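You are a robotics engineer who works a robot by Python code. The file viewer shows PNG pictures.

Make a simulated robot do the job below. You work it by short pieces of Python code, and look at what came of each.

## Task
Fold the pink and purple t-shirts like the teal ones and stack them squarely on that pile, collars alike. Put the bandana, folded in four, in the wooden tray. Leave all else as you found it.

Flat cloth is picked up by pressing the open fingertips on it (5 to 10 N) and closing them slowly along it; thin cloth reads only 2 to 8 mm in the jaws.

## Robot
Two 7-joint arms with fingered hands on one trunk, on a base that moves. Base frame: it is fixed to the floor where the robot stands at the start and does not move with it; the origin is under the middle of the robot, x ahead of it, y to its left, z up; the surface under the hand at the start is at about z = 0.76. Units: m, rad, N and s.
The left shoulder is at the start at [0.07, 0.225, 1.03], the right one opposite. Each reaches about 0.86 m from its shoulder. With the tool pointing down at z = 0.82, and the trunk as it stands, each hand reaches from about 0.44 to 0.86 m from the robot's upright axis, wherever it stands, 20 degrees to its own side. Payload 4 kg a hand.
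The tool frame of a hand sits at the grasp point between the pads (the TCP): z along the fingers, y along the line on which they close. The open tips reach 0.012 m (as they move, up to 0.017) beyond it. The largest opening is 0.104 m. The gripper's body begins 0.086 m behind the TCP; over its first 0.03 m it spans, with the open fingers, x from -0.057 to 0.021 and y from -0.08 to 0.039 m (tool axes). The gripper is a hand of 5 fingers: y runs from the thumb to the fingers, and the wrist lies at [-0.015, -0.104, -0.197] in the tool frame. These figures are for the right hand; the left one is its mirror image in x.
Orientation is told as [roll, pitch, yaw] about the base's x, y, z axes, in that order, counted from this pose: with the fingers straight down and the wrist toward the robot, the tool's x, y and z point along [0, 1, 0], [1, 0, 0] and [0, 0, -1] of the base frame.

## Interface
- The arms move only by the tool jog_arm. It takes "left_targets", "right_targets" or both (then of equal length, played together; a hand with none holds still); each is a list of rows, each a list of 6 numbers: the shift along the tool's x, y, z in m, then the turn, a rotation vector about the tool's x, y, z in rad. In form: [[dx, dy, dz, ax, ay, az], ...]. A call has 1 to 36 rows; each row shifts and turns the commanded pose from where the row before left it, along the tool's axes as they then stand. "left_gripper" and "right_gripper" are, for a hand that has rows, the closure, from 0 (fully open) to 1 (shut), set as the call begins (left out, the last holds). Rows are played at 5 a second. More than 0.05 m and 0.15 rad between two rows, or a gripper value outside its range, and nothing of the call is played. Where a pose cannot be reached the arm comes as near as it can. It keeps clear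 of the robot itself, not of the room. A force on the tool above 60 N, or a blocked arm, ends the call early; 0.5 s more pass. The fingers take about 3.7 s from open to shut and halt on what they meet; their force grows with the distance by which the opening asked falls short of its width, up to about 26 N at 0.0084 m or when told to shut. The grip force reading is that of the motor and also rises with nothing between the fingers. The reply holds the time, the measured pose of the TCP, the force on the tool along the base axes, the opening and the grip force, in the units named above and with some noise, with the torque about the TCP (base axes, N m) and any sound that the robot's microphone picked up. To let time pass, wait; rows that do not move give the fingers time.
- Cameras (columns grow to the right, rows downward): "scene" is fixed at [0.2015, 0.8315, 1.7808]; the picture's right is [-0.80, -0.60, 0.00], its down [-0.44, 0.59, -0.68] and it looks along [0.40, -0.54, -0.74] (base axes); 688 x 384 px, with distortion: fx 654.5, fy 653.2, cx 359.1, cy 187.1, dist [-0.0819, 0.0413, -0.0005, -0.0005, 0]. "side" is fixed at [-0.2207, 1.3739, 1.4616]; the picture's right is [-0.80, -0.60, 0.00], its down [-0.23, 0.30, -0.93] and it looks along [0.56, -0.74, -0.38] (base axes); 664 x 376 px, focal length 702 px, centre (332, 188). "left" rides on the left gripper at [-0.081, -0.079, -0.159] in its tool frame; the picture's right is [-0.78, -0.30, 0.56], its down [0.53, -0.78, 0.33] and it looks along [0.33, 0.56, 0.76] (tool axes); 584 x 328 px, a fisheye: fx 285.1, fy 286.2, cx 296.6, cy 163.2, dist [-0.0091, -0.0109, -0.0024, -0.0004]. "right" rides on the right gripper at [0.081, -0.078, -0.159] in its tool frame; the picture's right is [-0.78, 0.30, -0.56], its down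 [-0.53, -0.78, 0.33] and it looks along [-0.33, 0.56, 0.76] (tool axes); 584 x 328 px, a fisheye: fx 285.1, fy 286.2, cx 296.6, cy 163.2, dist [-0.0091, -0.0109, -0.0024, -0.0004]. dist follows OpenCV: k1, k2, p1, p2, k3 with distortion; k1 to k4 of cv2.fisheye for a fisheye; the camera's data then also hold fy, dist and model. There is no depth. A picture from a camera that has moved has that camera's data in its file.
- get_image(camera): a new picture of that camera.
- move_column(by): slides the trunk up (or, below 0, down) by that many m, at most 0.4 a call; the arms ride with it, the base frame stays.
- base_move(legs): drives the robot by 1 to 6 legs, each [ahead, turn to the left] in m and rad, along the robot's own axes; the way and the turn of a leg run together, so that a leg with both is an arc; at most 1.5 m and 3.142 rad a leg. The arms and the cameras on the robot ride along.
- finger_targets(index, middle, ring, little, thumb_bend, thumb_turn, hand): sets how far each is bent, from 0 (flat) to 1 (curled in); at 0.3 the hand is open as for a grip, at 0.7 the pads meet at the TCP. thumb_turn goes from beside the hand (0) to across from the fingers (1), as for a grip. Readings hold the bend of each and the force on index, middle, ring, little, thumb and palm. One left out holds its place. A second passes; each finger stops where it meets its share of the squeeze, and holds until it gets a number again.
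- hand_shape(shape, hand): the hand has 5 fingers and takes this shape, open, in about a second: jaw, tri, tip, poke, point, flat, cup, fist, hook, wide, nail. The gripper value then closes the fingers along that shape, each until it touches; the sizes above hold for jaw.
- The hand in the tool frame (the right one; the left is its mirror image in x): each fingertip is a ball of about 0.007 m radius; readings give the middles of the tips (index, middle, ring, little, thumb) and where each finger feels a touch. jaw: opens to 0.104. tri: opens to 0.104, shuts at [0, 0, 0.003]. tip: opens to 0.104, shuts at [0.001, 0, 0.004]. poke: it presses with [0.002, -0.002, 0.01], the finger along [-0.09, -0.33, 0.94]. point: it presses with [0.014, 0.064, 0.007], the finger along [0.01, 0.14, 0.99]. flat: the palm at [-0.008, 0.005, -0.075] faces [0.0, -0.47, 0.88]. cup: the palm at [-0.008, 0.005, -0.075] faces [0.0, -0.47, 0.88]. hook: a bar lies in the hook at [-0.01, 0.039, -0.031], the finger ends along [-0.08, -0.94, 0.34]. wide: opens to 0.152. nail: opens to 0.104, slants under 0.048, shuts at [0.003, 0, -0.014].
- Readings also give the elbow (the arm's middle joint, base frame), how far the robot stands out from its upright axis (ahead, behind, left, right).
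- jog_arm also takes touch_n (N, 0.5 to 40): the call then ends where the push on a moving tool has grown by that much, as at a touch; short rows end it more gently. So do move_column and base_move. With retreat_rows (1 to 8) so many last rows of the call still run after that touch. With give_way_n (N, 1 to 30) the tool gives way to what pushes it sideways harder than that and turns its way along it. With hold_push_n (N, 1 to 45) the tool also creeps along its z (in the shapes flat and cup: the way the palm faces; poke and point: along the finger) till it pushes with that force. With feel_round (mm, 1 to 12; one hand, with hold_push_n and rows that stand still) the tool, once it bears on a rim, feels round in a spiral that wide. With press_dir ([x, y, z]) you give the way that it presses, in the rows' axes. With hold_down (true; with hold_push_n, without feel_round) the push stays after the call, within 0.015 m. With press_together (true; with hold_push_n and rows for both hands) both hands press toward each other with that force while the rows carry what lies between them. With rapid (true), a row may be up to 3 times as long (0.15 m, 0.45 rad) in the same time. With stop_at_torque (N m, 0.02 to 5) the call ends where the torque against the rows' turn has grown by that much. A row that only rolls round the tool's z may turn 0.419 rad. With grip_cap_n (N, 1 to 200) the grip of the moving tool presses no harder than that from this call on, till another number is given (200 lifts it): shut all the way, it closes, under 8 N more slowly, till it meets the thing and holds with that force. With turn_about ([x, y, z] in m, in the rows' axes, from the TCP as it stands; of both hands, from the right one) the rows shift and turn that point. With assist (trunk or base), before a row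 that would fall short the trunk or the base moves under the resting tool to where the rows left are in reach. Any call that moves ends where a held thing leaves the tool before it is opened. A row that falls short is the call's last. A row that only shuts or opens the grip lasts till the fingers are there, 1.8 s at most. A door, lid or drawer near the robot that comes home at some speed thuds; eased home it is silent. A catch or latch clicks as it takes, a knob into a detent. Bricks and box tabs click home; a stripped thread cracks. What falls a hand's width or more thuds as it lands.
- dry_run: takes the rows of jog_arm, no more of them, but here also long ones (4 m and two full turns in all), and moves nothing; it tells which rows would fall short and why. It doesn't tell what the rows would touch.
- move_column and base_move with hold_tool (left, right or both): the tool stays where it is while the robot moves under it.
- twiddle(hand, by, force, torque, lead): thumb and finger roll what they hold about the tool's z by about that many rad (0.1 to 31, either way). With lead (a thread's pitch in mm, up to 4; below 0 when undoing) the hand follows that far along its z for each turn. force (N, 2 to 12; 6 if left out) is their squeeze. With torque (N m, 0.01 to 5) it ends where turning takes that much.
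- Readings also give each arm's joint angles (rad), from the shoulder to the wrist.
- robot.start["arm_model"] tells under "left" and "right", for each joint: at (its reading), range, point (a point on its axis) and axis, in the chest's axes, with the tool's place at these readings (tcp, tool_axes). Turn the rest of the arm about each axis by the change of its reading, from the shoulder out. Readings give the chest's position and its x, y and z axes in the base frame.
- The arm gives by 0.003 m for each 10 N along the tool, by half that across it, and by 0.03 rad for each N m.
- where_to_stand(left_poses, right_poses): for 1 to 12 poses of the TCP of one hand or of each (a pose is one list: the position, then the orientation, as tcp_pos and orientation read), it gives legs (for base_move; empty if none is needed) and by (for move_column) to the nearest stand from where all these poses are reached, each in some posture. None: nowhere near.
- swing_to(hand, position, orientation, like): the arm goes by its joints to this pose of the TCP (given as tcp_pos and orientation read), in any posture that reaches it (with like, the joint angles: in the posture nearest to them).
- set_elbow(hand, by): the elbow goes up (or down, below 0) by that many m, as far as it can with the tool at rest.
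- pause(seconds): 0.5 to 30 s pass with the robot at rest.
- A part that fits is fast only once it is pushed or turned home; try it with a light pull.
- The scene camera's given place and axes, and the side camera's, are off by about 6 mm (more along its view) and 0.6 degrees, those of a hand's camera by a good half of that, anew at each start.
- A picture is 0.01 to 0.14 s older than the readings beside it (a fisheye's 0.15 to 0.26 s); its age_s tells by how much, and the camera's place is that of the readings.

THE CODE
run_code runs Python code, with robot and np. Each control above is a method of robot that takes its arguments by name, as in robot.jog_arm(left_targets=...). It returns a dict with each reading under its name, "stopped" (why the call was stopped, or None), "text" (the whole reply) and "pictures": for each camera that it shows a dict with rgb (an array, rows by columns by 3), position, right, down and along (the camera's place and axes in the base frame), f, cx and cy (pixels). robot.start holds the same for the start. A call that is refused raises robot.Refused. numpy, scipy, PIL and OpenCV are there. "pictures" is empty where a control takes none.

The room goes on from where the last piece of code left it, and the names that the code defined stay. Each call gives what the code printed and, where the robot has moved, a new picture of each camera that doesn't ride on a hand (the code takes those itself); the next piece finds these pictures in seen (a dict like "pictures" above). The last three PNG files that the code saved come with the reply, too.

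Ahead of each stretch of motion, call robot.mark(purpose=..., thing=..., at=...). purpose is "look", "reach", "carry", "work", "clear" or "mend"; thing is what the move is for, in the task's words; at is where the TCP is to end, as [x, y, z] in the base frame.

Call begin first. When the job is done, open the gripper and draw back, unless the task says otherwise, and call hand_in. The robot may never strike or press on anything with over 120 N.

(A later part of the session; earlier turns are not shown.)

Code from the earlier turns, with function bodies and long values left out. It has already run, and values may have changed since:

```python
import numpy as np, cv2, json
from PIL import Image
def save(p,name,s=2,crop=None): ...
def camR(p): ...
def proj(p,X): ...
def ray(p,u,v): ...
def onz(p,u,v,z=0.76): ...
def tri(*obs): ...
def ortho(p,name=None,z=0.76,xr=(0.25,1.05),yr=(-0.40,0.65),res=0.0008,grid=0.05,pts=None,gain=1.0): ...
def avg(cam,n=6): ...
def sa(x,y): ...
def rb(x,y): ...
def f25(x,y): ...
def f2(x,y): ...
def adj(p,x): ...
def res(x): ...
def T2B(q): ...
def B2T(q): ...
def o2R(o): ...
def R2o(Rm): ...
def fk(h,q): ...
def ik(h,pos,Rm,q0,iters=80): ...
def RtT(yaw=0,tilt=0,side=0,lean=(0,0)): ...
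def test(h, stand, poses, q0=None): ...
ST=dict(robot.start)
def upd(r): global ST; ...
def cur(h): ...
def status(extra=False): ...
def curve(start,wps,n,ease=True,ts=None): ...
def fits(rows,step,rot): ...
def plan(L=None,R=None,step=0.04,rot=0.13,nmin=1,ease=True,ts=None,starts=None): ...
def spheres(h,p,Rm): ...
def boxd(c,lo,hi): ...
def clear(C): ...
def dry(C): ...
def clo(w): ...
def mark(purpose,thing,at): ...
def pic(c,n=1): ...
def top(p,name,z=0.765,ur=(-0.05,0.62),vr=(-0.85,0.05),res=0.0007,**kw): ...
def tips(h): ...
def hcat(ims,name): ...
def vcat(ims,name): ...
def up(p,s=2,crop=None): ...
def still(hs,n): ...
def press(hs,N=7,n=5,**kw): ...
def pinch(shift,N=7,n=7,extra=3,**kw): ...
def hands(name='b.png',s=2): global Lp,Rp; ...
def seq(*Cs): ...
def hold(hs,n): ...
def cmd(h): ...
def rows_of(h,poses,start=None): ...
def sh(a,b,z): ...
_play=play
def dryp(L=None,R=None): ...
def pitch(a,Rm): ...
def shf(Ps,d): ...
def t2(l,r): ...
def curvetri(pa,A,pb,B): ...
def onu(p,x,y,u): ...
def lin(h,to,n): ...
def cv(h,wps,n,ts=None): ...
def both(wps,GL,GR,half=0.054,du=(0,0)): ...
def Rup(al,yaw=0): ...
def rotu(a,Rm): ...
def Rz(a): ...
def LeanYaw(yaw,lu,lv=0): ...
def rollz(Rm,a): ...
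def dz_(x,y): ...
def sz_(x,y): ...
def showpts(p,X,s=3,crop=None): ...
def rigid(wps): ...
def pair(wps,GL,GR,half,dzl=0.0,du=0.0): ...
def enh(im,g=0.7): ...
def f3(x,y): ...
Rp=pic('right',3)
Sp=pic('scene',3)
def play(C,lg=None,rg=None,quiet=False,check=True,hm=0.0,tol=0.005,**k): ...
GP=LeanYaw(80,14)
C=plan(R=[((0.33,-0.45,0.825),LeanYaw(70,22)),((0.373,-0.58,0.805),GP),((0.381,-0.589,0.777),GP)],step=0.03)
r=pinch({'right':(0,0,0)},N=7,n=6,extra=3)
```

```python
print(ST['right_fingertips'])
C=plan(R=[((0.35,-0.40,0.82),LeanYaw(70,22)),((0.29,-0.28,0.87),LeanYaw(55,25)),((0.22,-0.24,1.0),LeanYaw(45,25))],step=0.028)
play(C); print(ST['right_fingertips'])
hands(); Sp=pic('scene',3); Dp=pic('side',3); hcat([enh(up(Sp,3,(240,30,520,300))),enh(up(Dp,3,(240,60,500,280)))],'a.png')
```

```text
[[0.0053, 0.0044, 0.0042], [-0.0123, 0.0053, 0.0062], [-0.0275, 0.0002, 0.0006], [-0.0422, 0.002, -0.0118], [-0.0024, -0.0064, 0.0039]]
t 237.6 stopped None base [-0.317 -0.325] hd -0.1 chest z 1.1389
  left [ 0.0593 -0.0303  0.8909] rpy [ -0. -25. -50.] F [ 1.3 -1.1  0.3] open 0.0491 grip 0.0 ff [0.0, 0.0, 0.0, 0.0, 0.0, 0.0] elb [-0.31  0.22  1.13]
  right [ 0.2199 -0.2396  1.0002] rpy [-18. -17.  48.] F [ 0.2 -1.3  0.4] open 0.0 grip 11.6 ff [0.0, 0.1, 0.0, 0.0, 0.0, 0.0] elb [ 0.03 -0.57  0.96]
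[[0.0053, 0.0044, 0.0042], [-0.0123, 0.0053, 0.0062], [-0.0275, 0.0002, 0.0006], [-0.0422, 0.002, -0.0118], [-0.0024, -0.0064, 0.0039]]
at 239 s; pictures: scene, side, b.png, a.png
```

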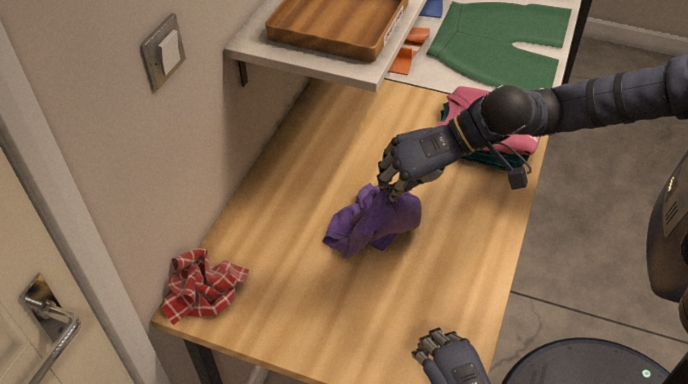

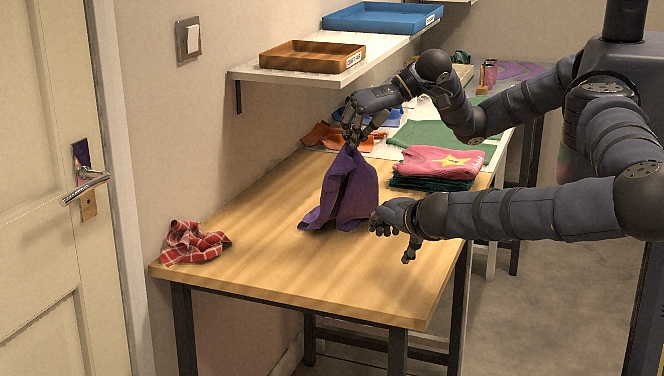

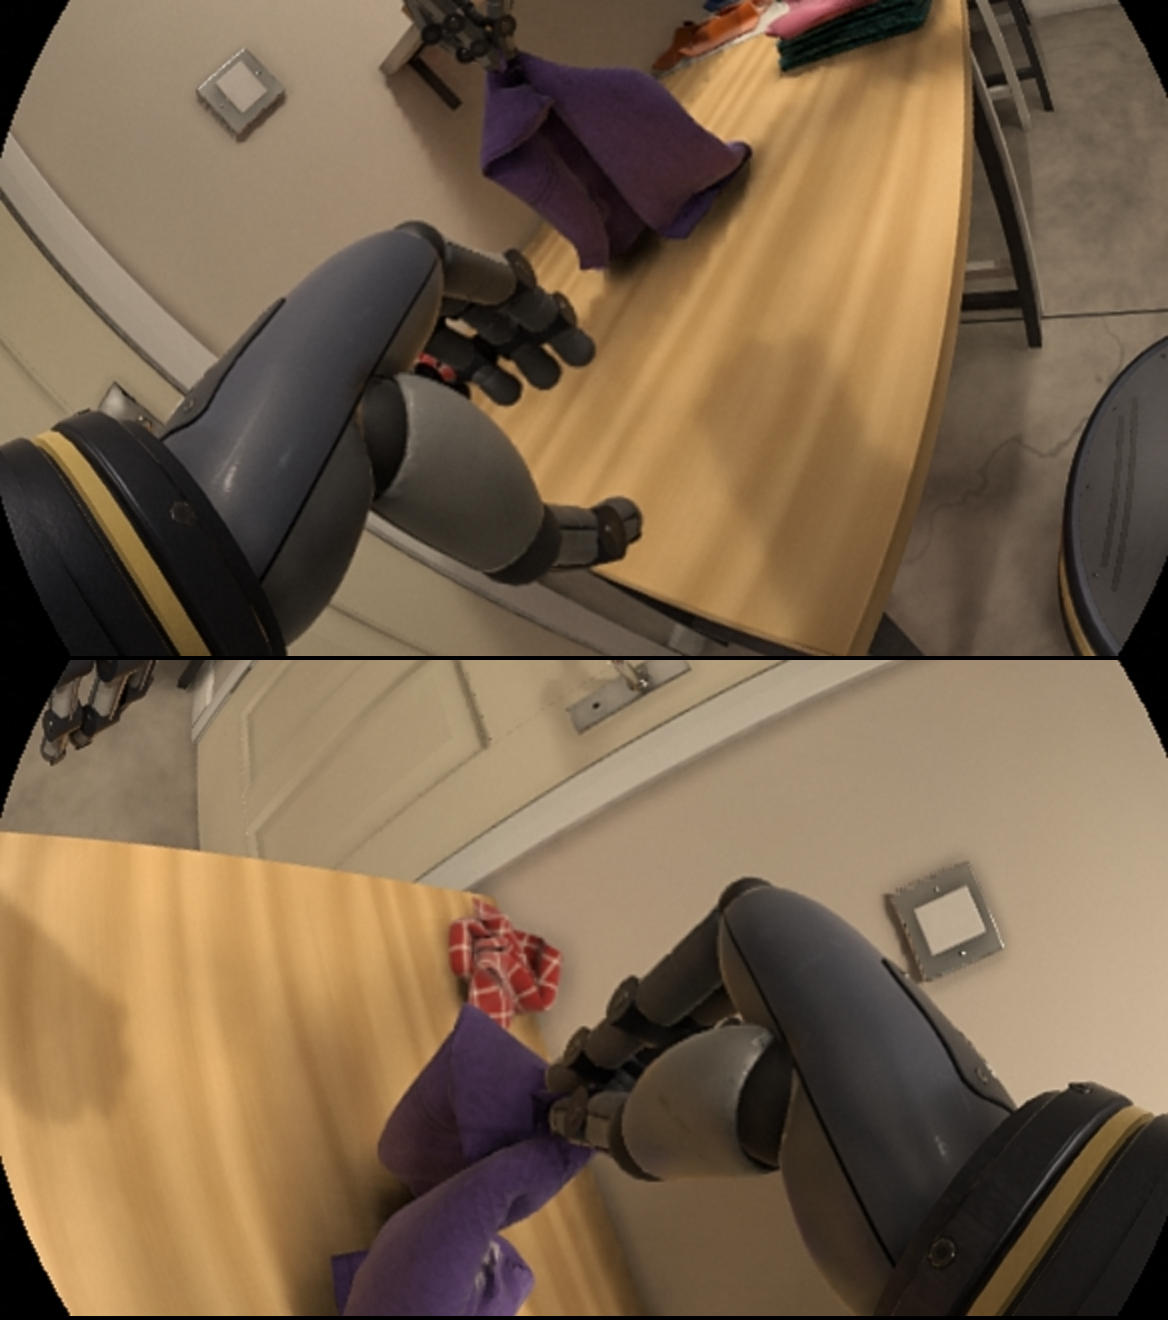

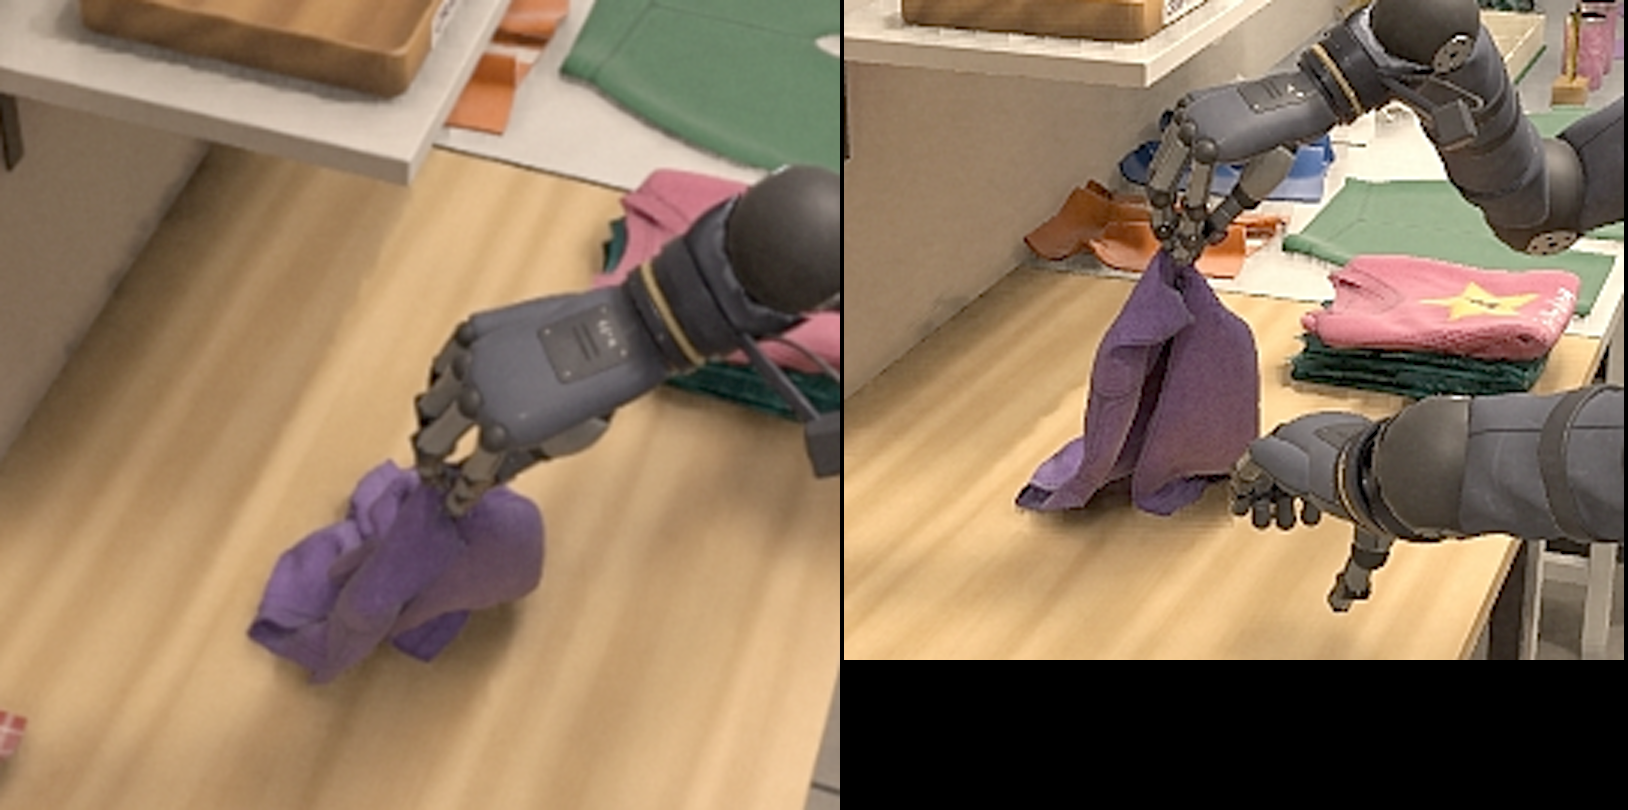

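```python
r=upd(robot.move_column(by=0.18)); print(r['stopped'],r['chest position'])
C=plan(R=[((0.22,-0.27,1.33),LeanYaw(45,35))],L=[((0.10,-0.03,1.02),RtT(-62,40))],step=0.03)
play(C); print(ST['right_fingertips'])
hands(); Sp=pic('scene',3); Dp=pic('side',4); hcat([enh(up(Sp,3,(280,0,520,300))),enh(up(Dp,4,(270,0,440,260)))],'a.png')
```

```text
None [0.0781, 0.0058, 1.3183]
Traceback (most recent call last):
  File "code61", line 4, in <module>
    play(C); print(ST['right_fingertips'])
    ~~~~^^^
  File "code59", line 9, in play
    t=dry(Cd); assert t.startswith('every'),t
                      ~~~~~~~~~~~~^^^^^^^^^
AssertionError: left hand would fall short: row 5, 6, 7 (row 5: joint 3, 5 at its end (1 is at the shoulder); short by 0.012 m and 0.052 rad; another posture of the arm reaches the last pose; with assist the robot looks for a place from which the rows are in reach)
left fingertips at the last pose, as now bent (base frame): [[0.412, 0.378, 1.038], [0.424, 0.39, 1.038], [0.434, 0.402, 1.042], [0.441, 0.418, 1.053], [0.381, 0.419, 0.997]]
right fingertips at the last pose, as now bent (base frame): [[0.577, 0.21, 1.327], [0.591, 0.202, 1.333], [0.598, 0.189, 1.343], [0.603, 0.181, 1.359], [0.579, 0.197, 1.326]]
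at 242 s; pictures: scene, side
```

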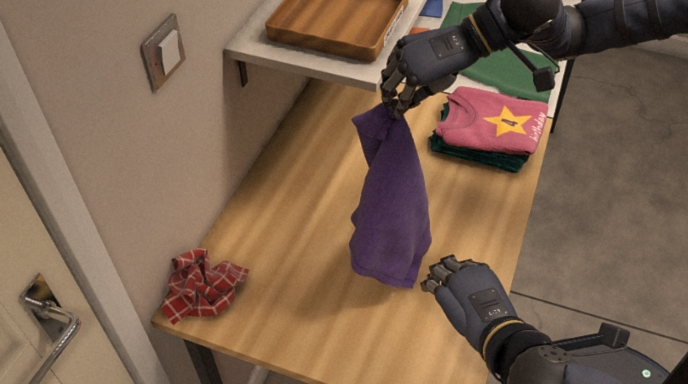

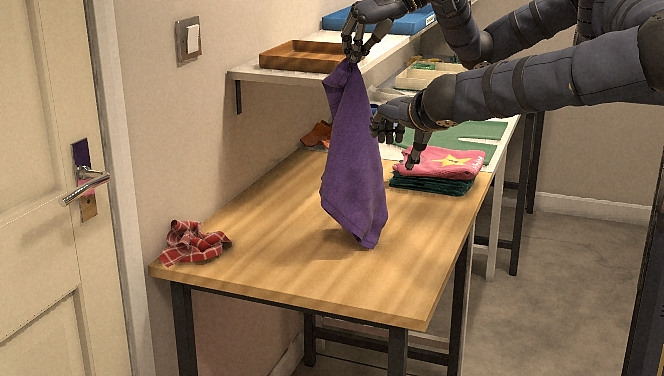

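```python
status(True)
Lp=pic('left',4); Rp=pic('right',4); vcat([enh(up(Lp,2.5)),enh(up(Rp,2.5))],'b.png'); Sp=pic('scene',6); Dp=pic('side',6); hcat([enh(up(Sp,5,(335,85,450,300)),0.6),enh(up(Dp,5,(300,45,410,260)),0.6)],'a.png')
```

```text
t 241.5 stopped None base [-0.317 -0.325] hd -0.1 chest z 1.3183
  left [ 0.0598 -0.0297  1.0704] rpy [ -0. -25. -50.] F [ 0.3 -1.2 -0.7] open 0.0491 grip 0.0 ff [0.1, 0.0, 0.0, 0.1, 0.0, 0.1] elb [-0.31  0.22  1.31]
     q [1.522, 1.834, -1.951, 2.236, 2.428, -0.417, -1.297] tips [[-0.0059, 0.0317, 0.0044], [0.0106, 0.0322, 0.0035], [0.0268, 0.0335, 0.0002], [0.043, 0.0348, -0.0118], [-0.0001, -0.0326, 0.0027]]
  right [ 0.2203 -0.2399  1.1789] rpy [-18. -17.  48.] F [-0.   0.3  0.7] open 0.0 grip 11.5 ff [0.0, 0.0, 0.0, 0.0, 0.0, 0.1] elb [ 0.03 -0.57  1.14]
     q [0.972, 0.099, -0.911, 1.936, 0.36, -1.52, 0.302] tips [[0.0053, 0.0044, 0.0042], [-0.0123, 0.0053, 0.0062], [-0.0275, 0.0002, 0.0006], [-0.0422, 0.002, -0.0118], [-0.0024, -0.0064, 0.0039]]
at 243 s; pictures: b.png, a.png
```

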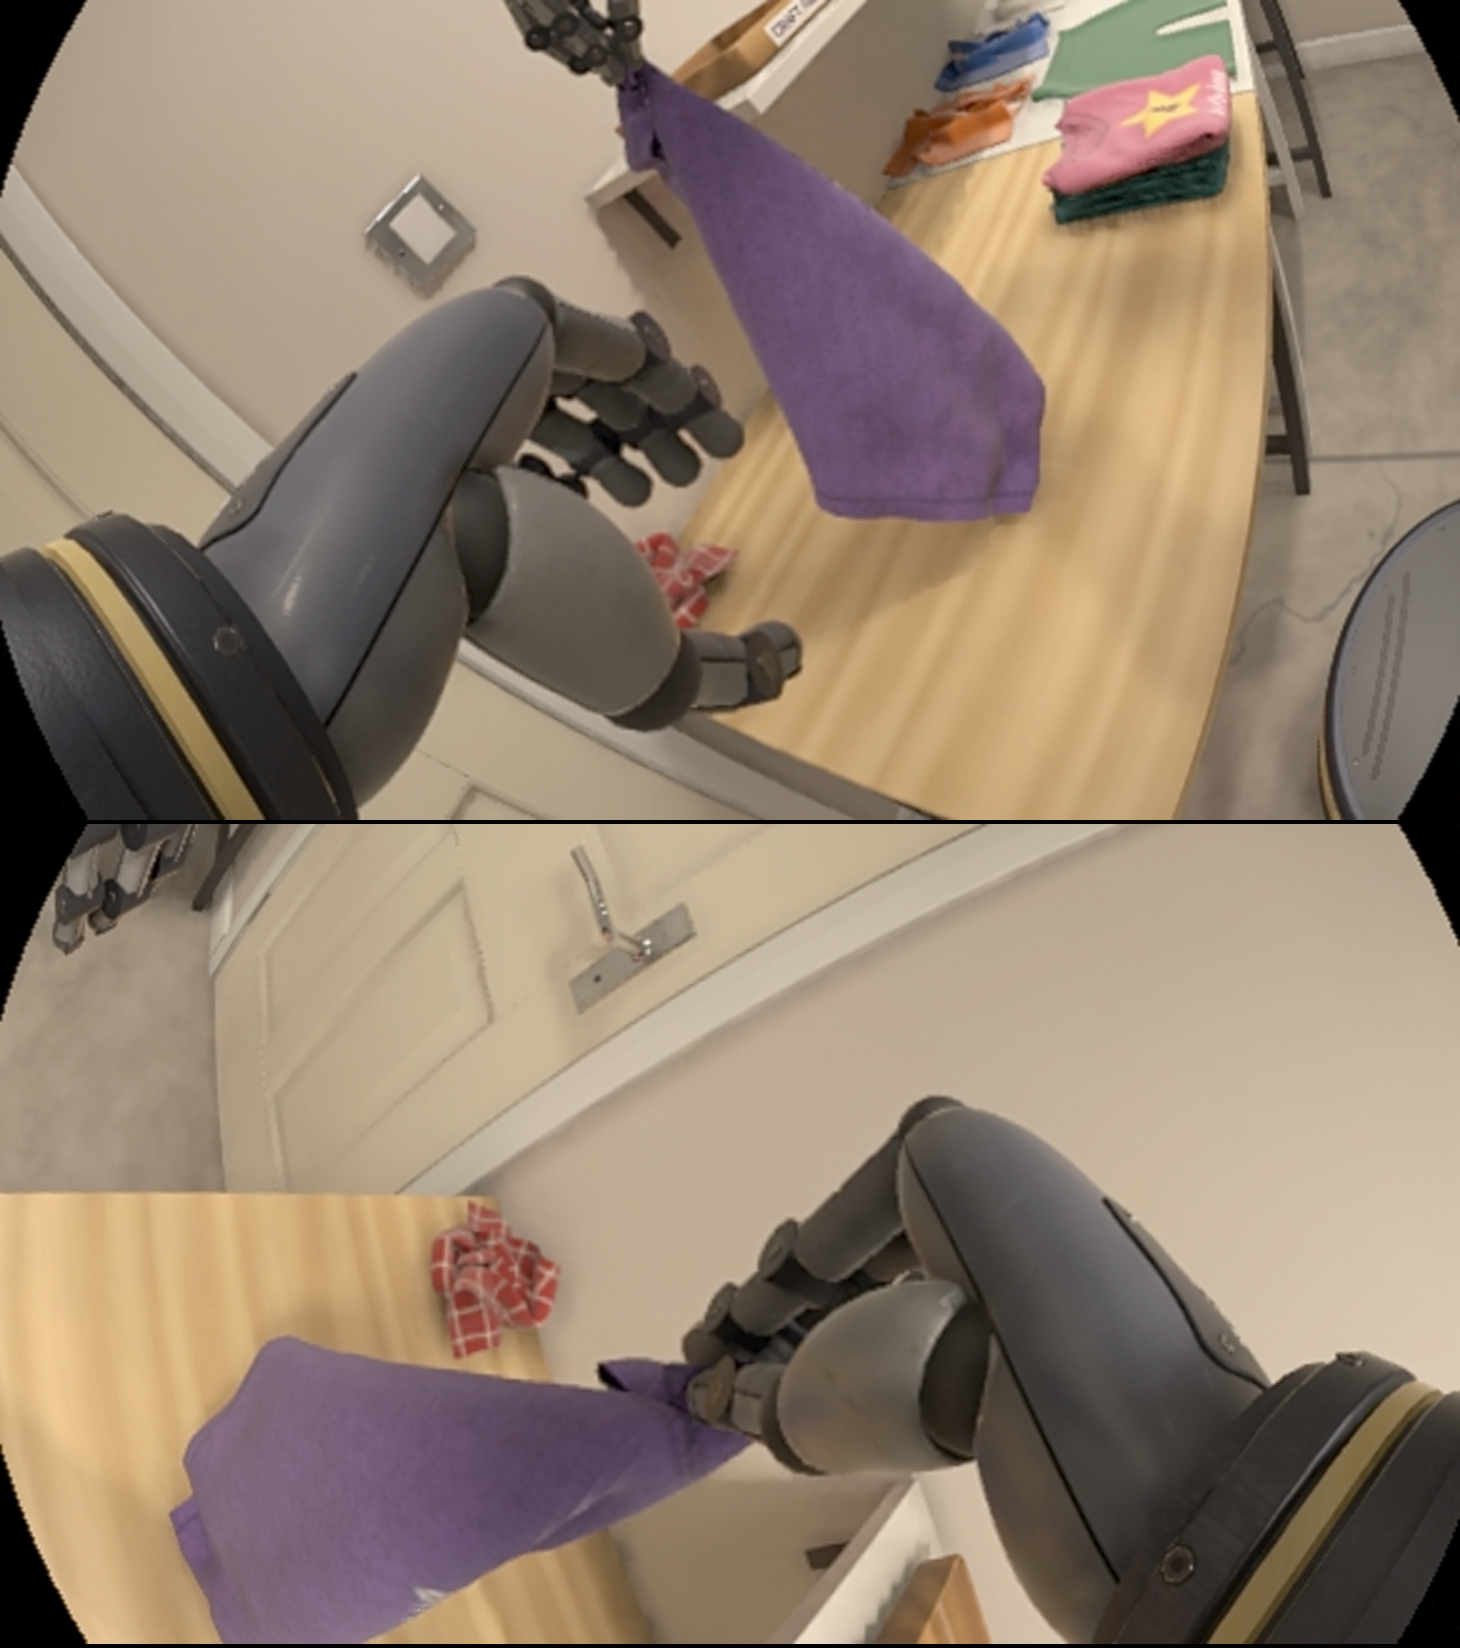

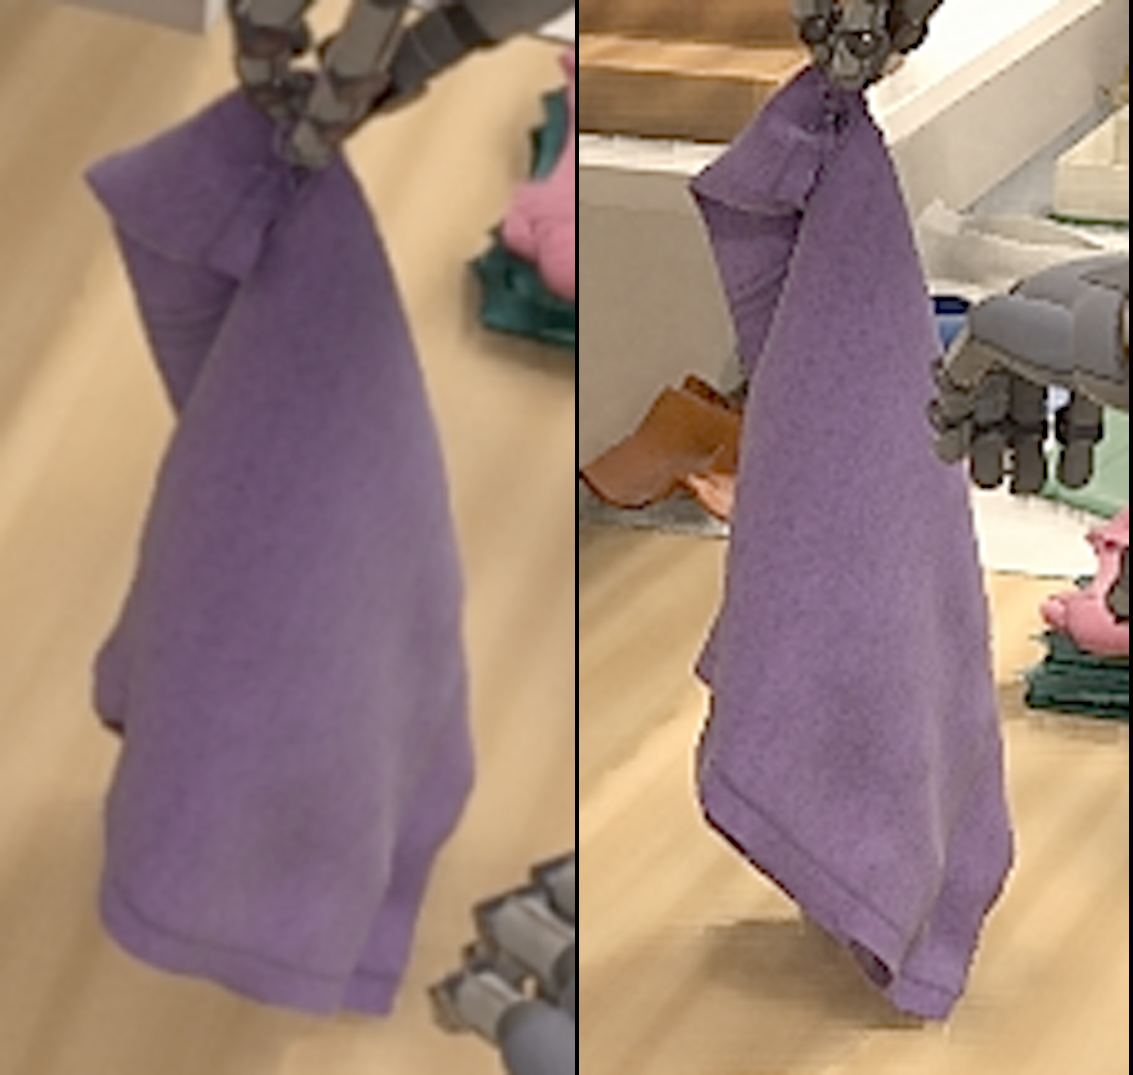

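```python
mark('work','purple t-shirt',(0.21,-0.26,1.24))
C=plan(R=[((0.215,-0.25,1.22),LeanYaw(95,28)),((0.21,-0.26,1.24),LeanYaw(150,35))],step=0.03,rot=0.11)
play(C); status(True)
Lp=pic('left',4); Rp=pic('right',4); vcat([enh(up(Lp,2.5)),enh(up(Rp,2.5))],'b.png'); Sp=pic('scene',6); Dp=pic('side',6); hcat([enh(up(Sp,5,(335,45,460,280)),0.6),enh(up(Dp,5,(290,15,420,250)),0.6)],'a.png')
```

```text
t 248.1 stopped None base [-0.317 -0.325] hd -0.1 chest z 1.3199
  left [ 0.059  -0.03    1.0708] rpy [ -0. -25. -50.] F [ 1.3 -2.   1.1] open 0.0491 grip 0.0 ff [0.0, 0.0, 0.1, 0.1, 0.0, 0.1] elb [-0.31  0.22  1.32]
  right [ 0.2087 -0.2601  1.2405] rpy [-20.  30. 144.] F [-0.1 -0.1 -0.2] open 0.0 grip 11.3 ff [0.0, 0.0, 0.0, 0.0, 0.0, 0.0] elb [ 0.08 -0.57  1.34]
t 248.1 stopped None base [-0.317 -0.325] hd -0.1 chest z 1.3199
  left [ 0.059  -0.03    1.0708] rpy [ -0. -25. -50.] F [ 1.3 -2.   1.1] open 0.0491 grip 0.0 ff [0.0, 0.0, 0.1, 0.1, 0.0, 0.1] elb [-0.31  0.22  1.32]
     q [1.524, 1.833, -1.958, 2.234, 2.433, -0.415, -1.302] tips [[-0.0059, 0.0317, 0.0044], [0.0106, 0.0322, 0.0035], [0.0268, 0.0335, 0.0002], [0.043, 0.0348, -0.0118], [-0.0001, -0.0326, 0.0027]]
  right [ 0.2087 -0.2601  1.2405] rpy [-20.  30. 144.] F [-0.1 -0.1 -0.2] open 0.0 grip 11.3 ff [0.0, 0.0, 0.0, 0.0, 0.0, 0.0] elb [ 0.08 -0.57  1.34]
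     q [1.593, 0.117, -1.164, 1.438, 1.574, -1.67, -1.381] tips [[0.0053, 0.0044, 0.0042], [-0.0123, 0.0053, 0.0062], [-0.0275, 0.0002, 0.0006], [-0.0422, 0.002, -0.0118], [-0.0024, -0.0064, 0.0039]]
at 249 s; pictures: scene, side, b.png, a.png
```

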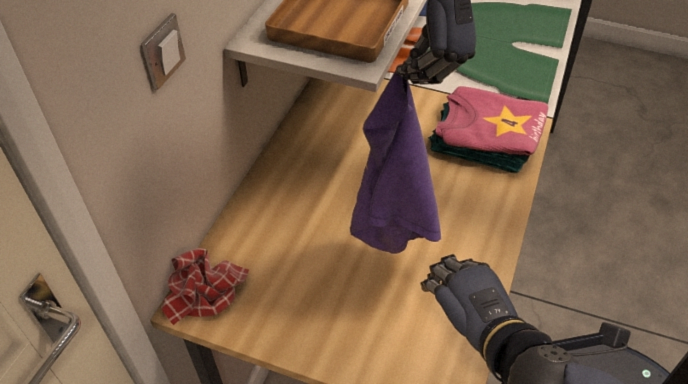

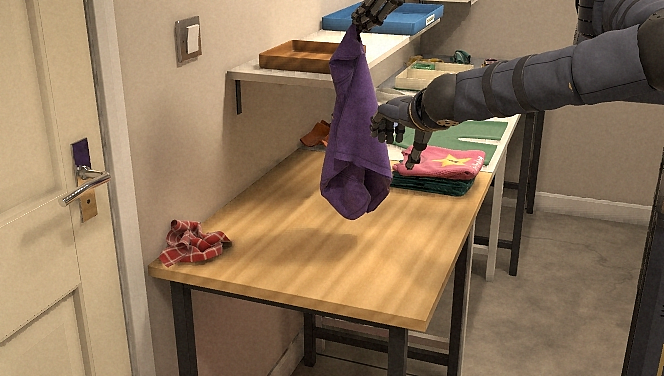

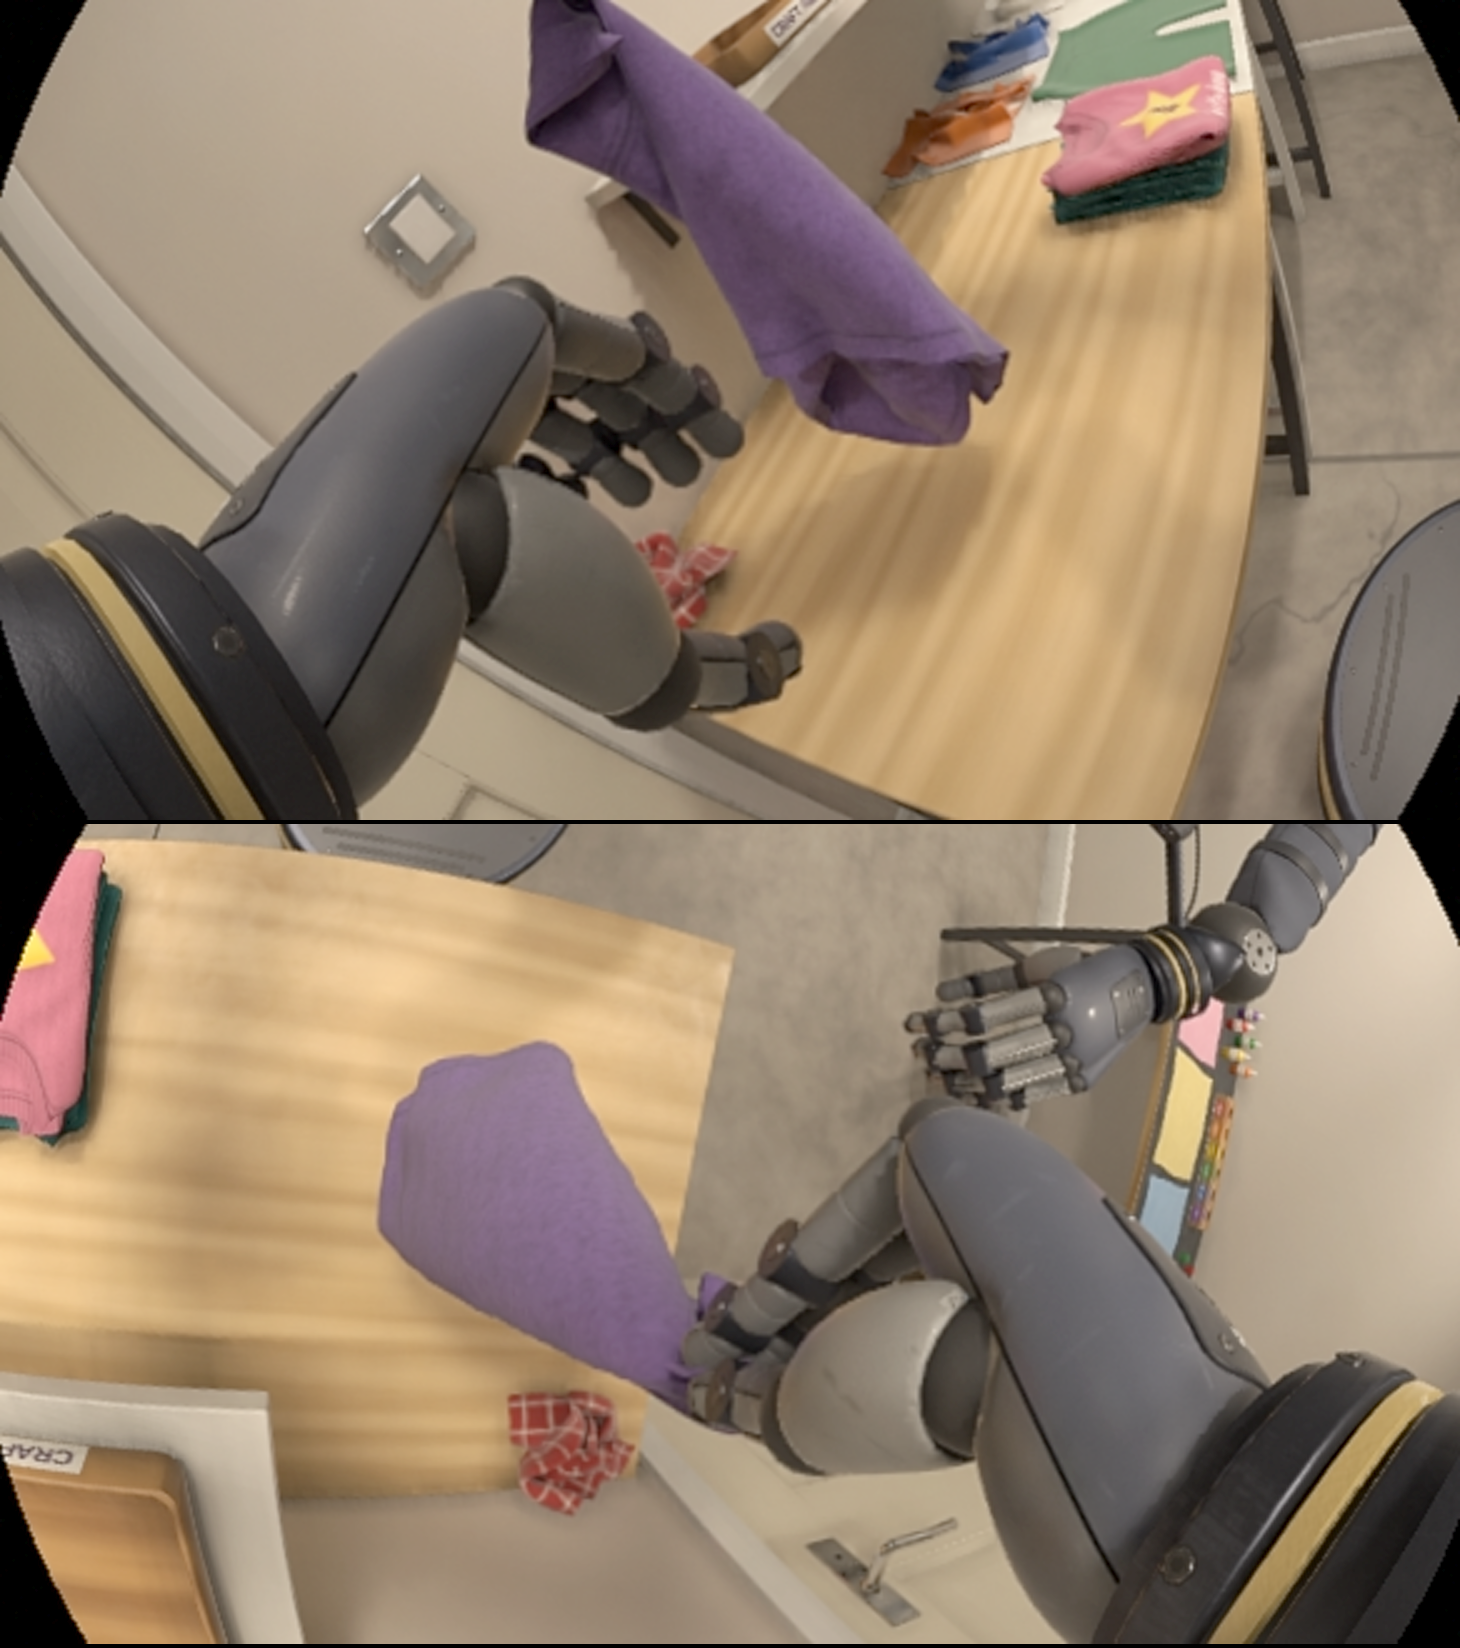

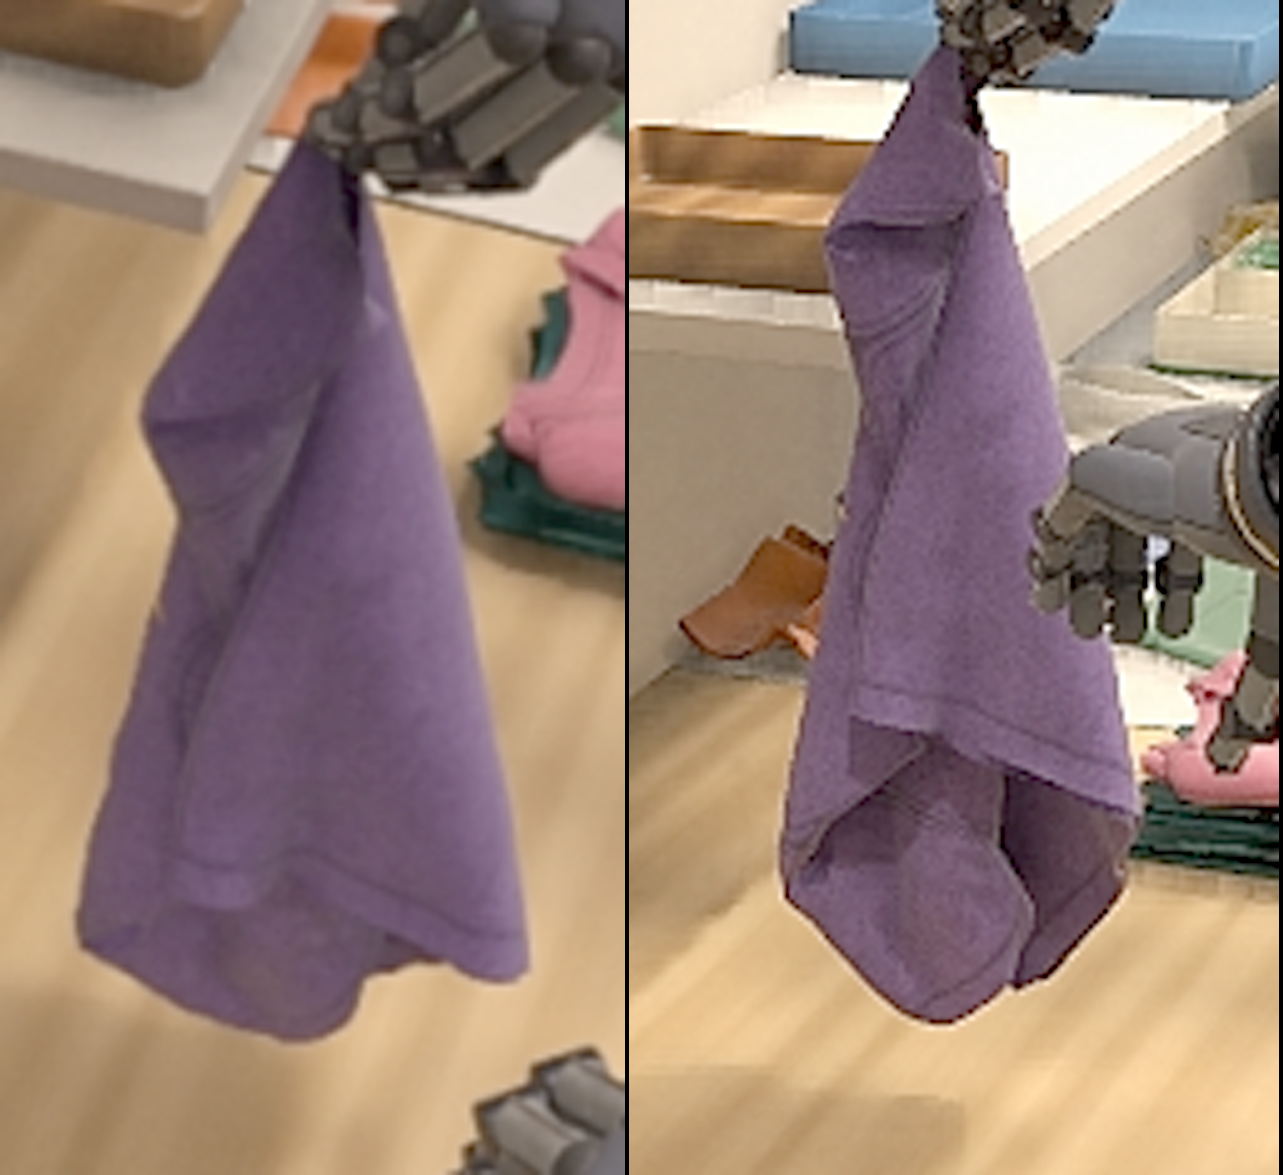

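```python
status(True)
Sp=pic('scene',4); Dp=pic('side',4); Lp=pic('left',4); Rp=pic('right',4)
vcat([up(Sp,2),up(Dp,2)],'a.png')
vcat([up(Lp,2),up(Rp,2)],'b.png')
hcat([enh(up(Sp,5,(310,100,450,280))),enh(up(Dp,4,(280,15,420,240))),enh(up(Lp,5,(240,40,380,220)))],'c.png')
```

```text
t 248.1 stopped None base [-0.317 -0.325] hd -0.1 chest z 1.3199
  left [ 0.059  -0.03    1.0708] rpy [ -0. -25. -50.] F [ 1.3 -2.   1.1] open 0.0491 grip 0.0 ff [0.0, 0.0, 0.1, 0.1, 0.0, 0.1] elb [-0.31  0.22  1.32]
     q [1.524, 1.833, -1.958, 2.234, 2.433, -0.415, -1.302] tips [[-0.0059, 0.0317, 0.0044], [0.0106, 0.0322, 0.0035], [0.0268, 0.0335, 0.0002], [0.043, 0.0348, -0.0118], [-0.0001, -0.0326, 0.0027]]
  right [ 0.2087 -0.2601  1.2405] rpy [-20.  30. 144.] F [-0.1 -0.1 -0.2] open 0.0 grip 11.3 ff [0.0, 0.0, 0.0, 0.0, 0.0, 0.0] elb [ 0.08 -0.57  1.34]
     q [1.593, 0.117, -1.164, 1.438, 1.574, -1.67, -1.381] tips [[0.0053, 0.0044, 0.0042], [-0.0123, 0.0053, 0.0062], [-0.0275, 0.0002, 0.0006], [-0.0422, 0.002, -0.0118], [-0.0024, -0.0064, 0.0039]]
at 249 s; pictures: a.png, b.png, c.png
```

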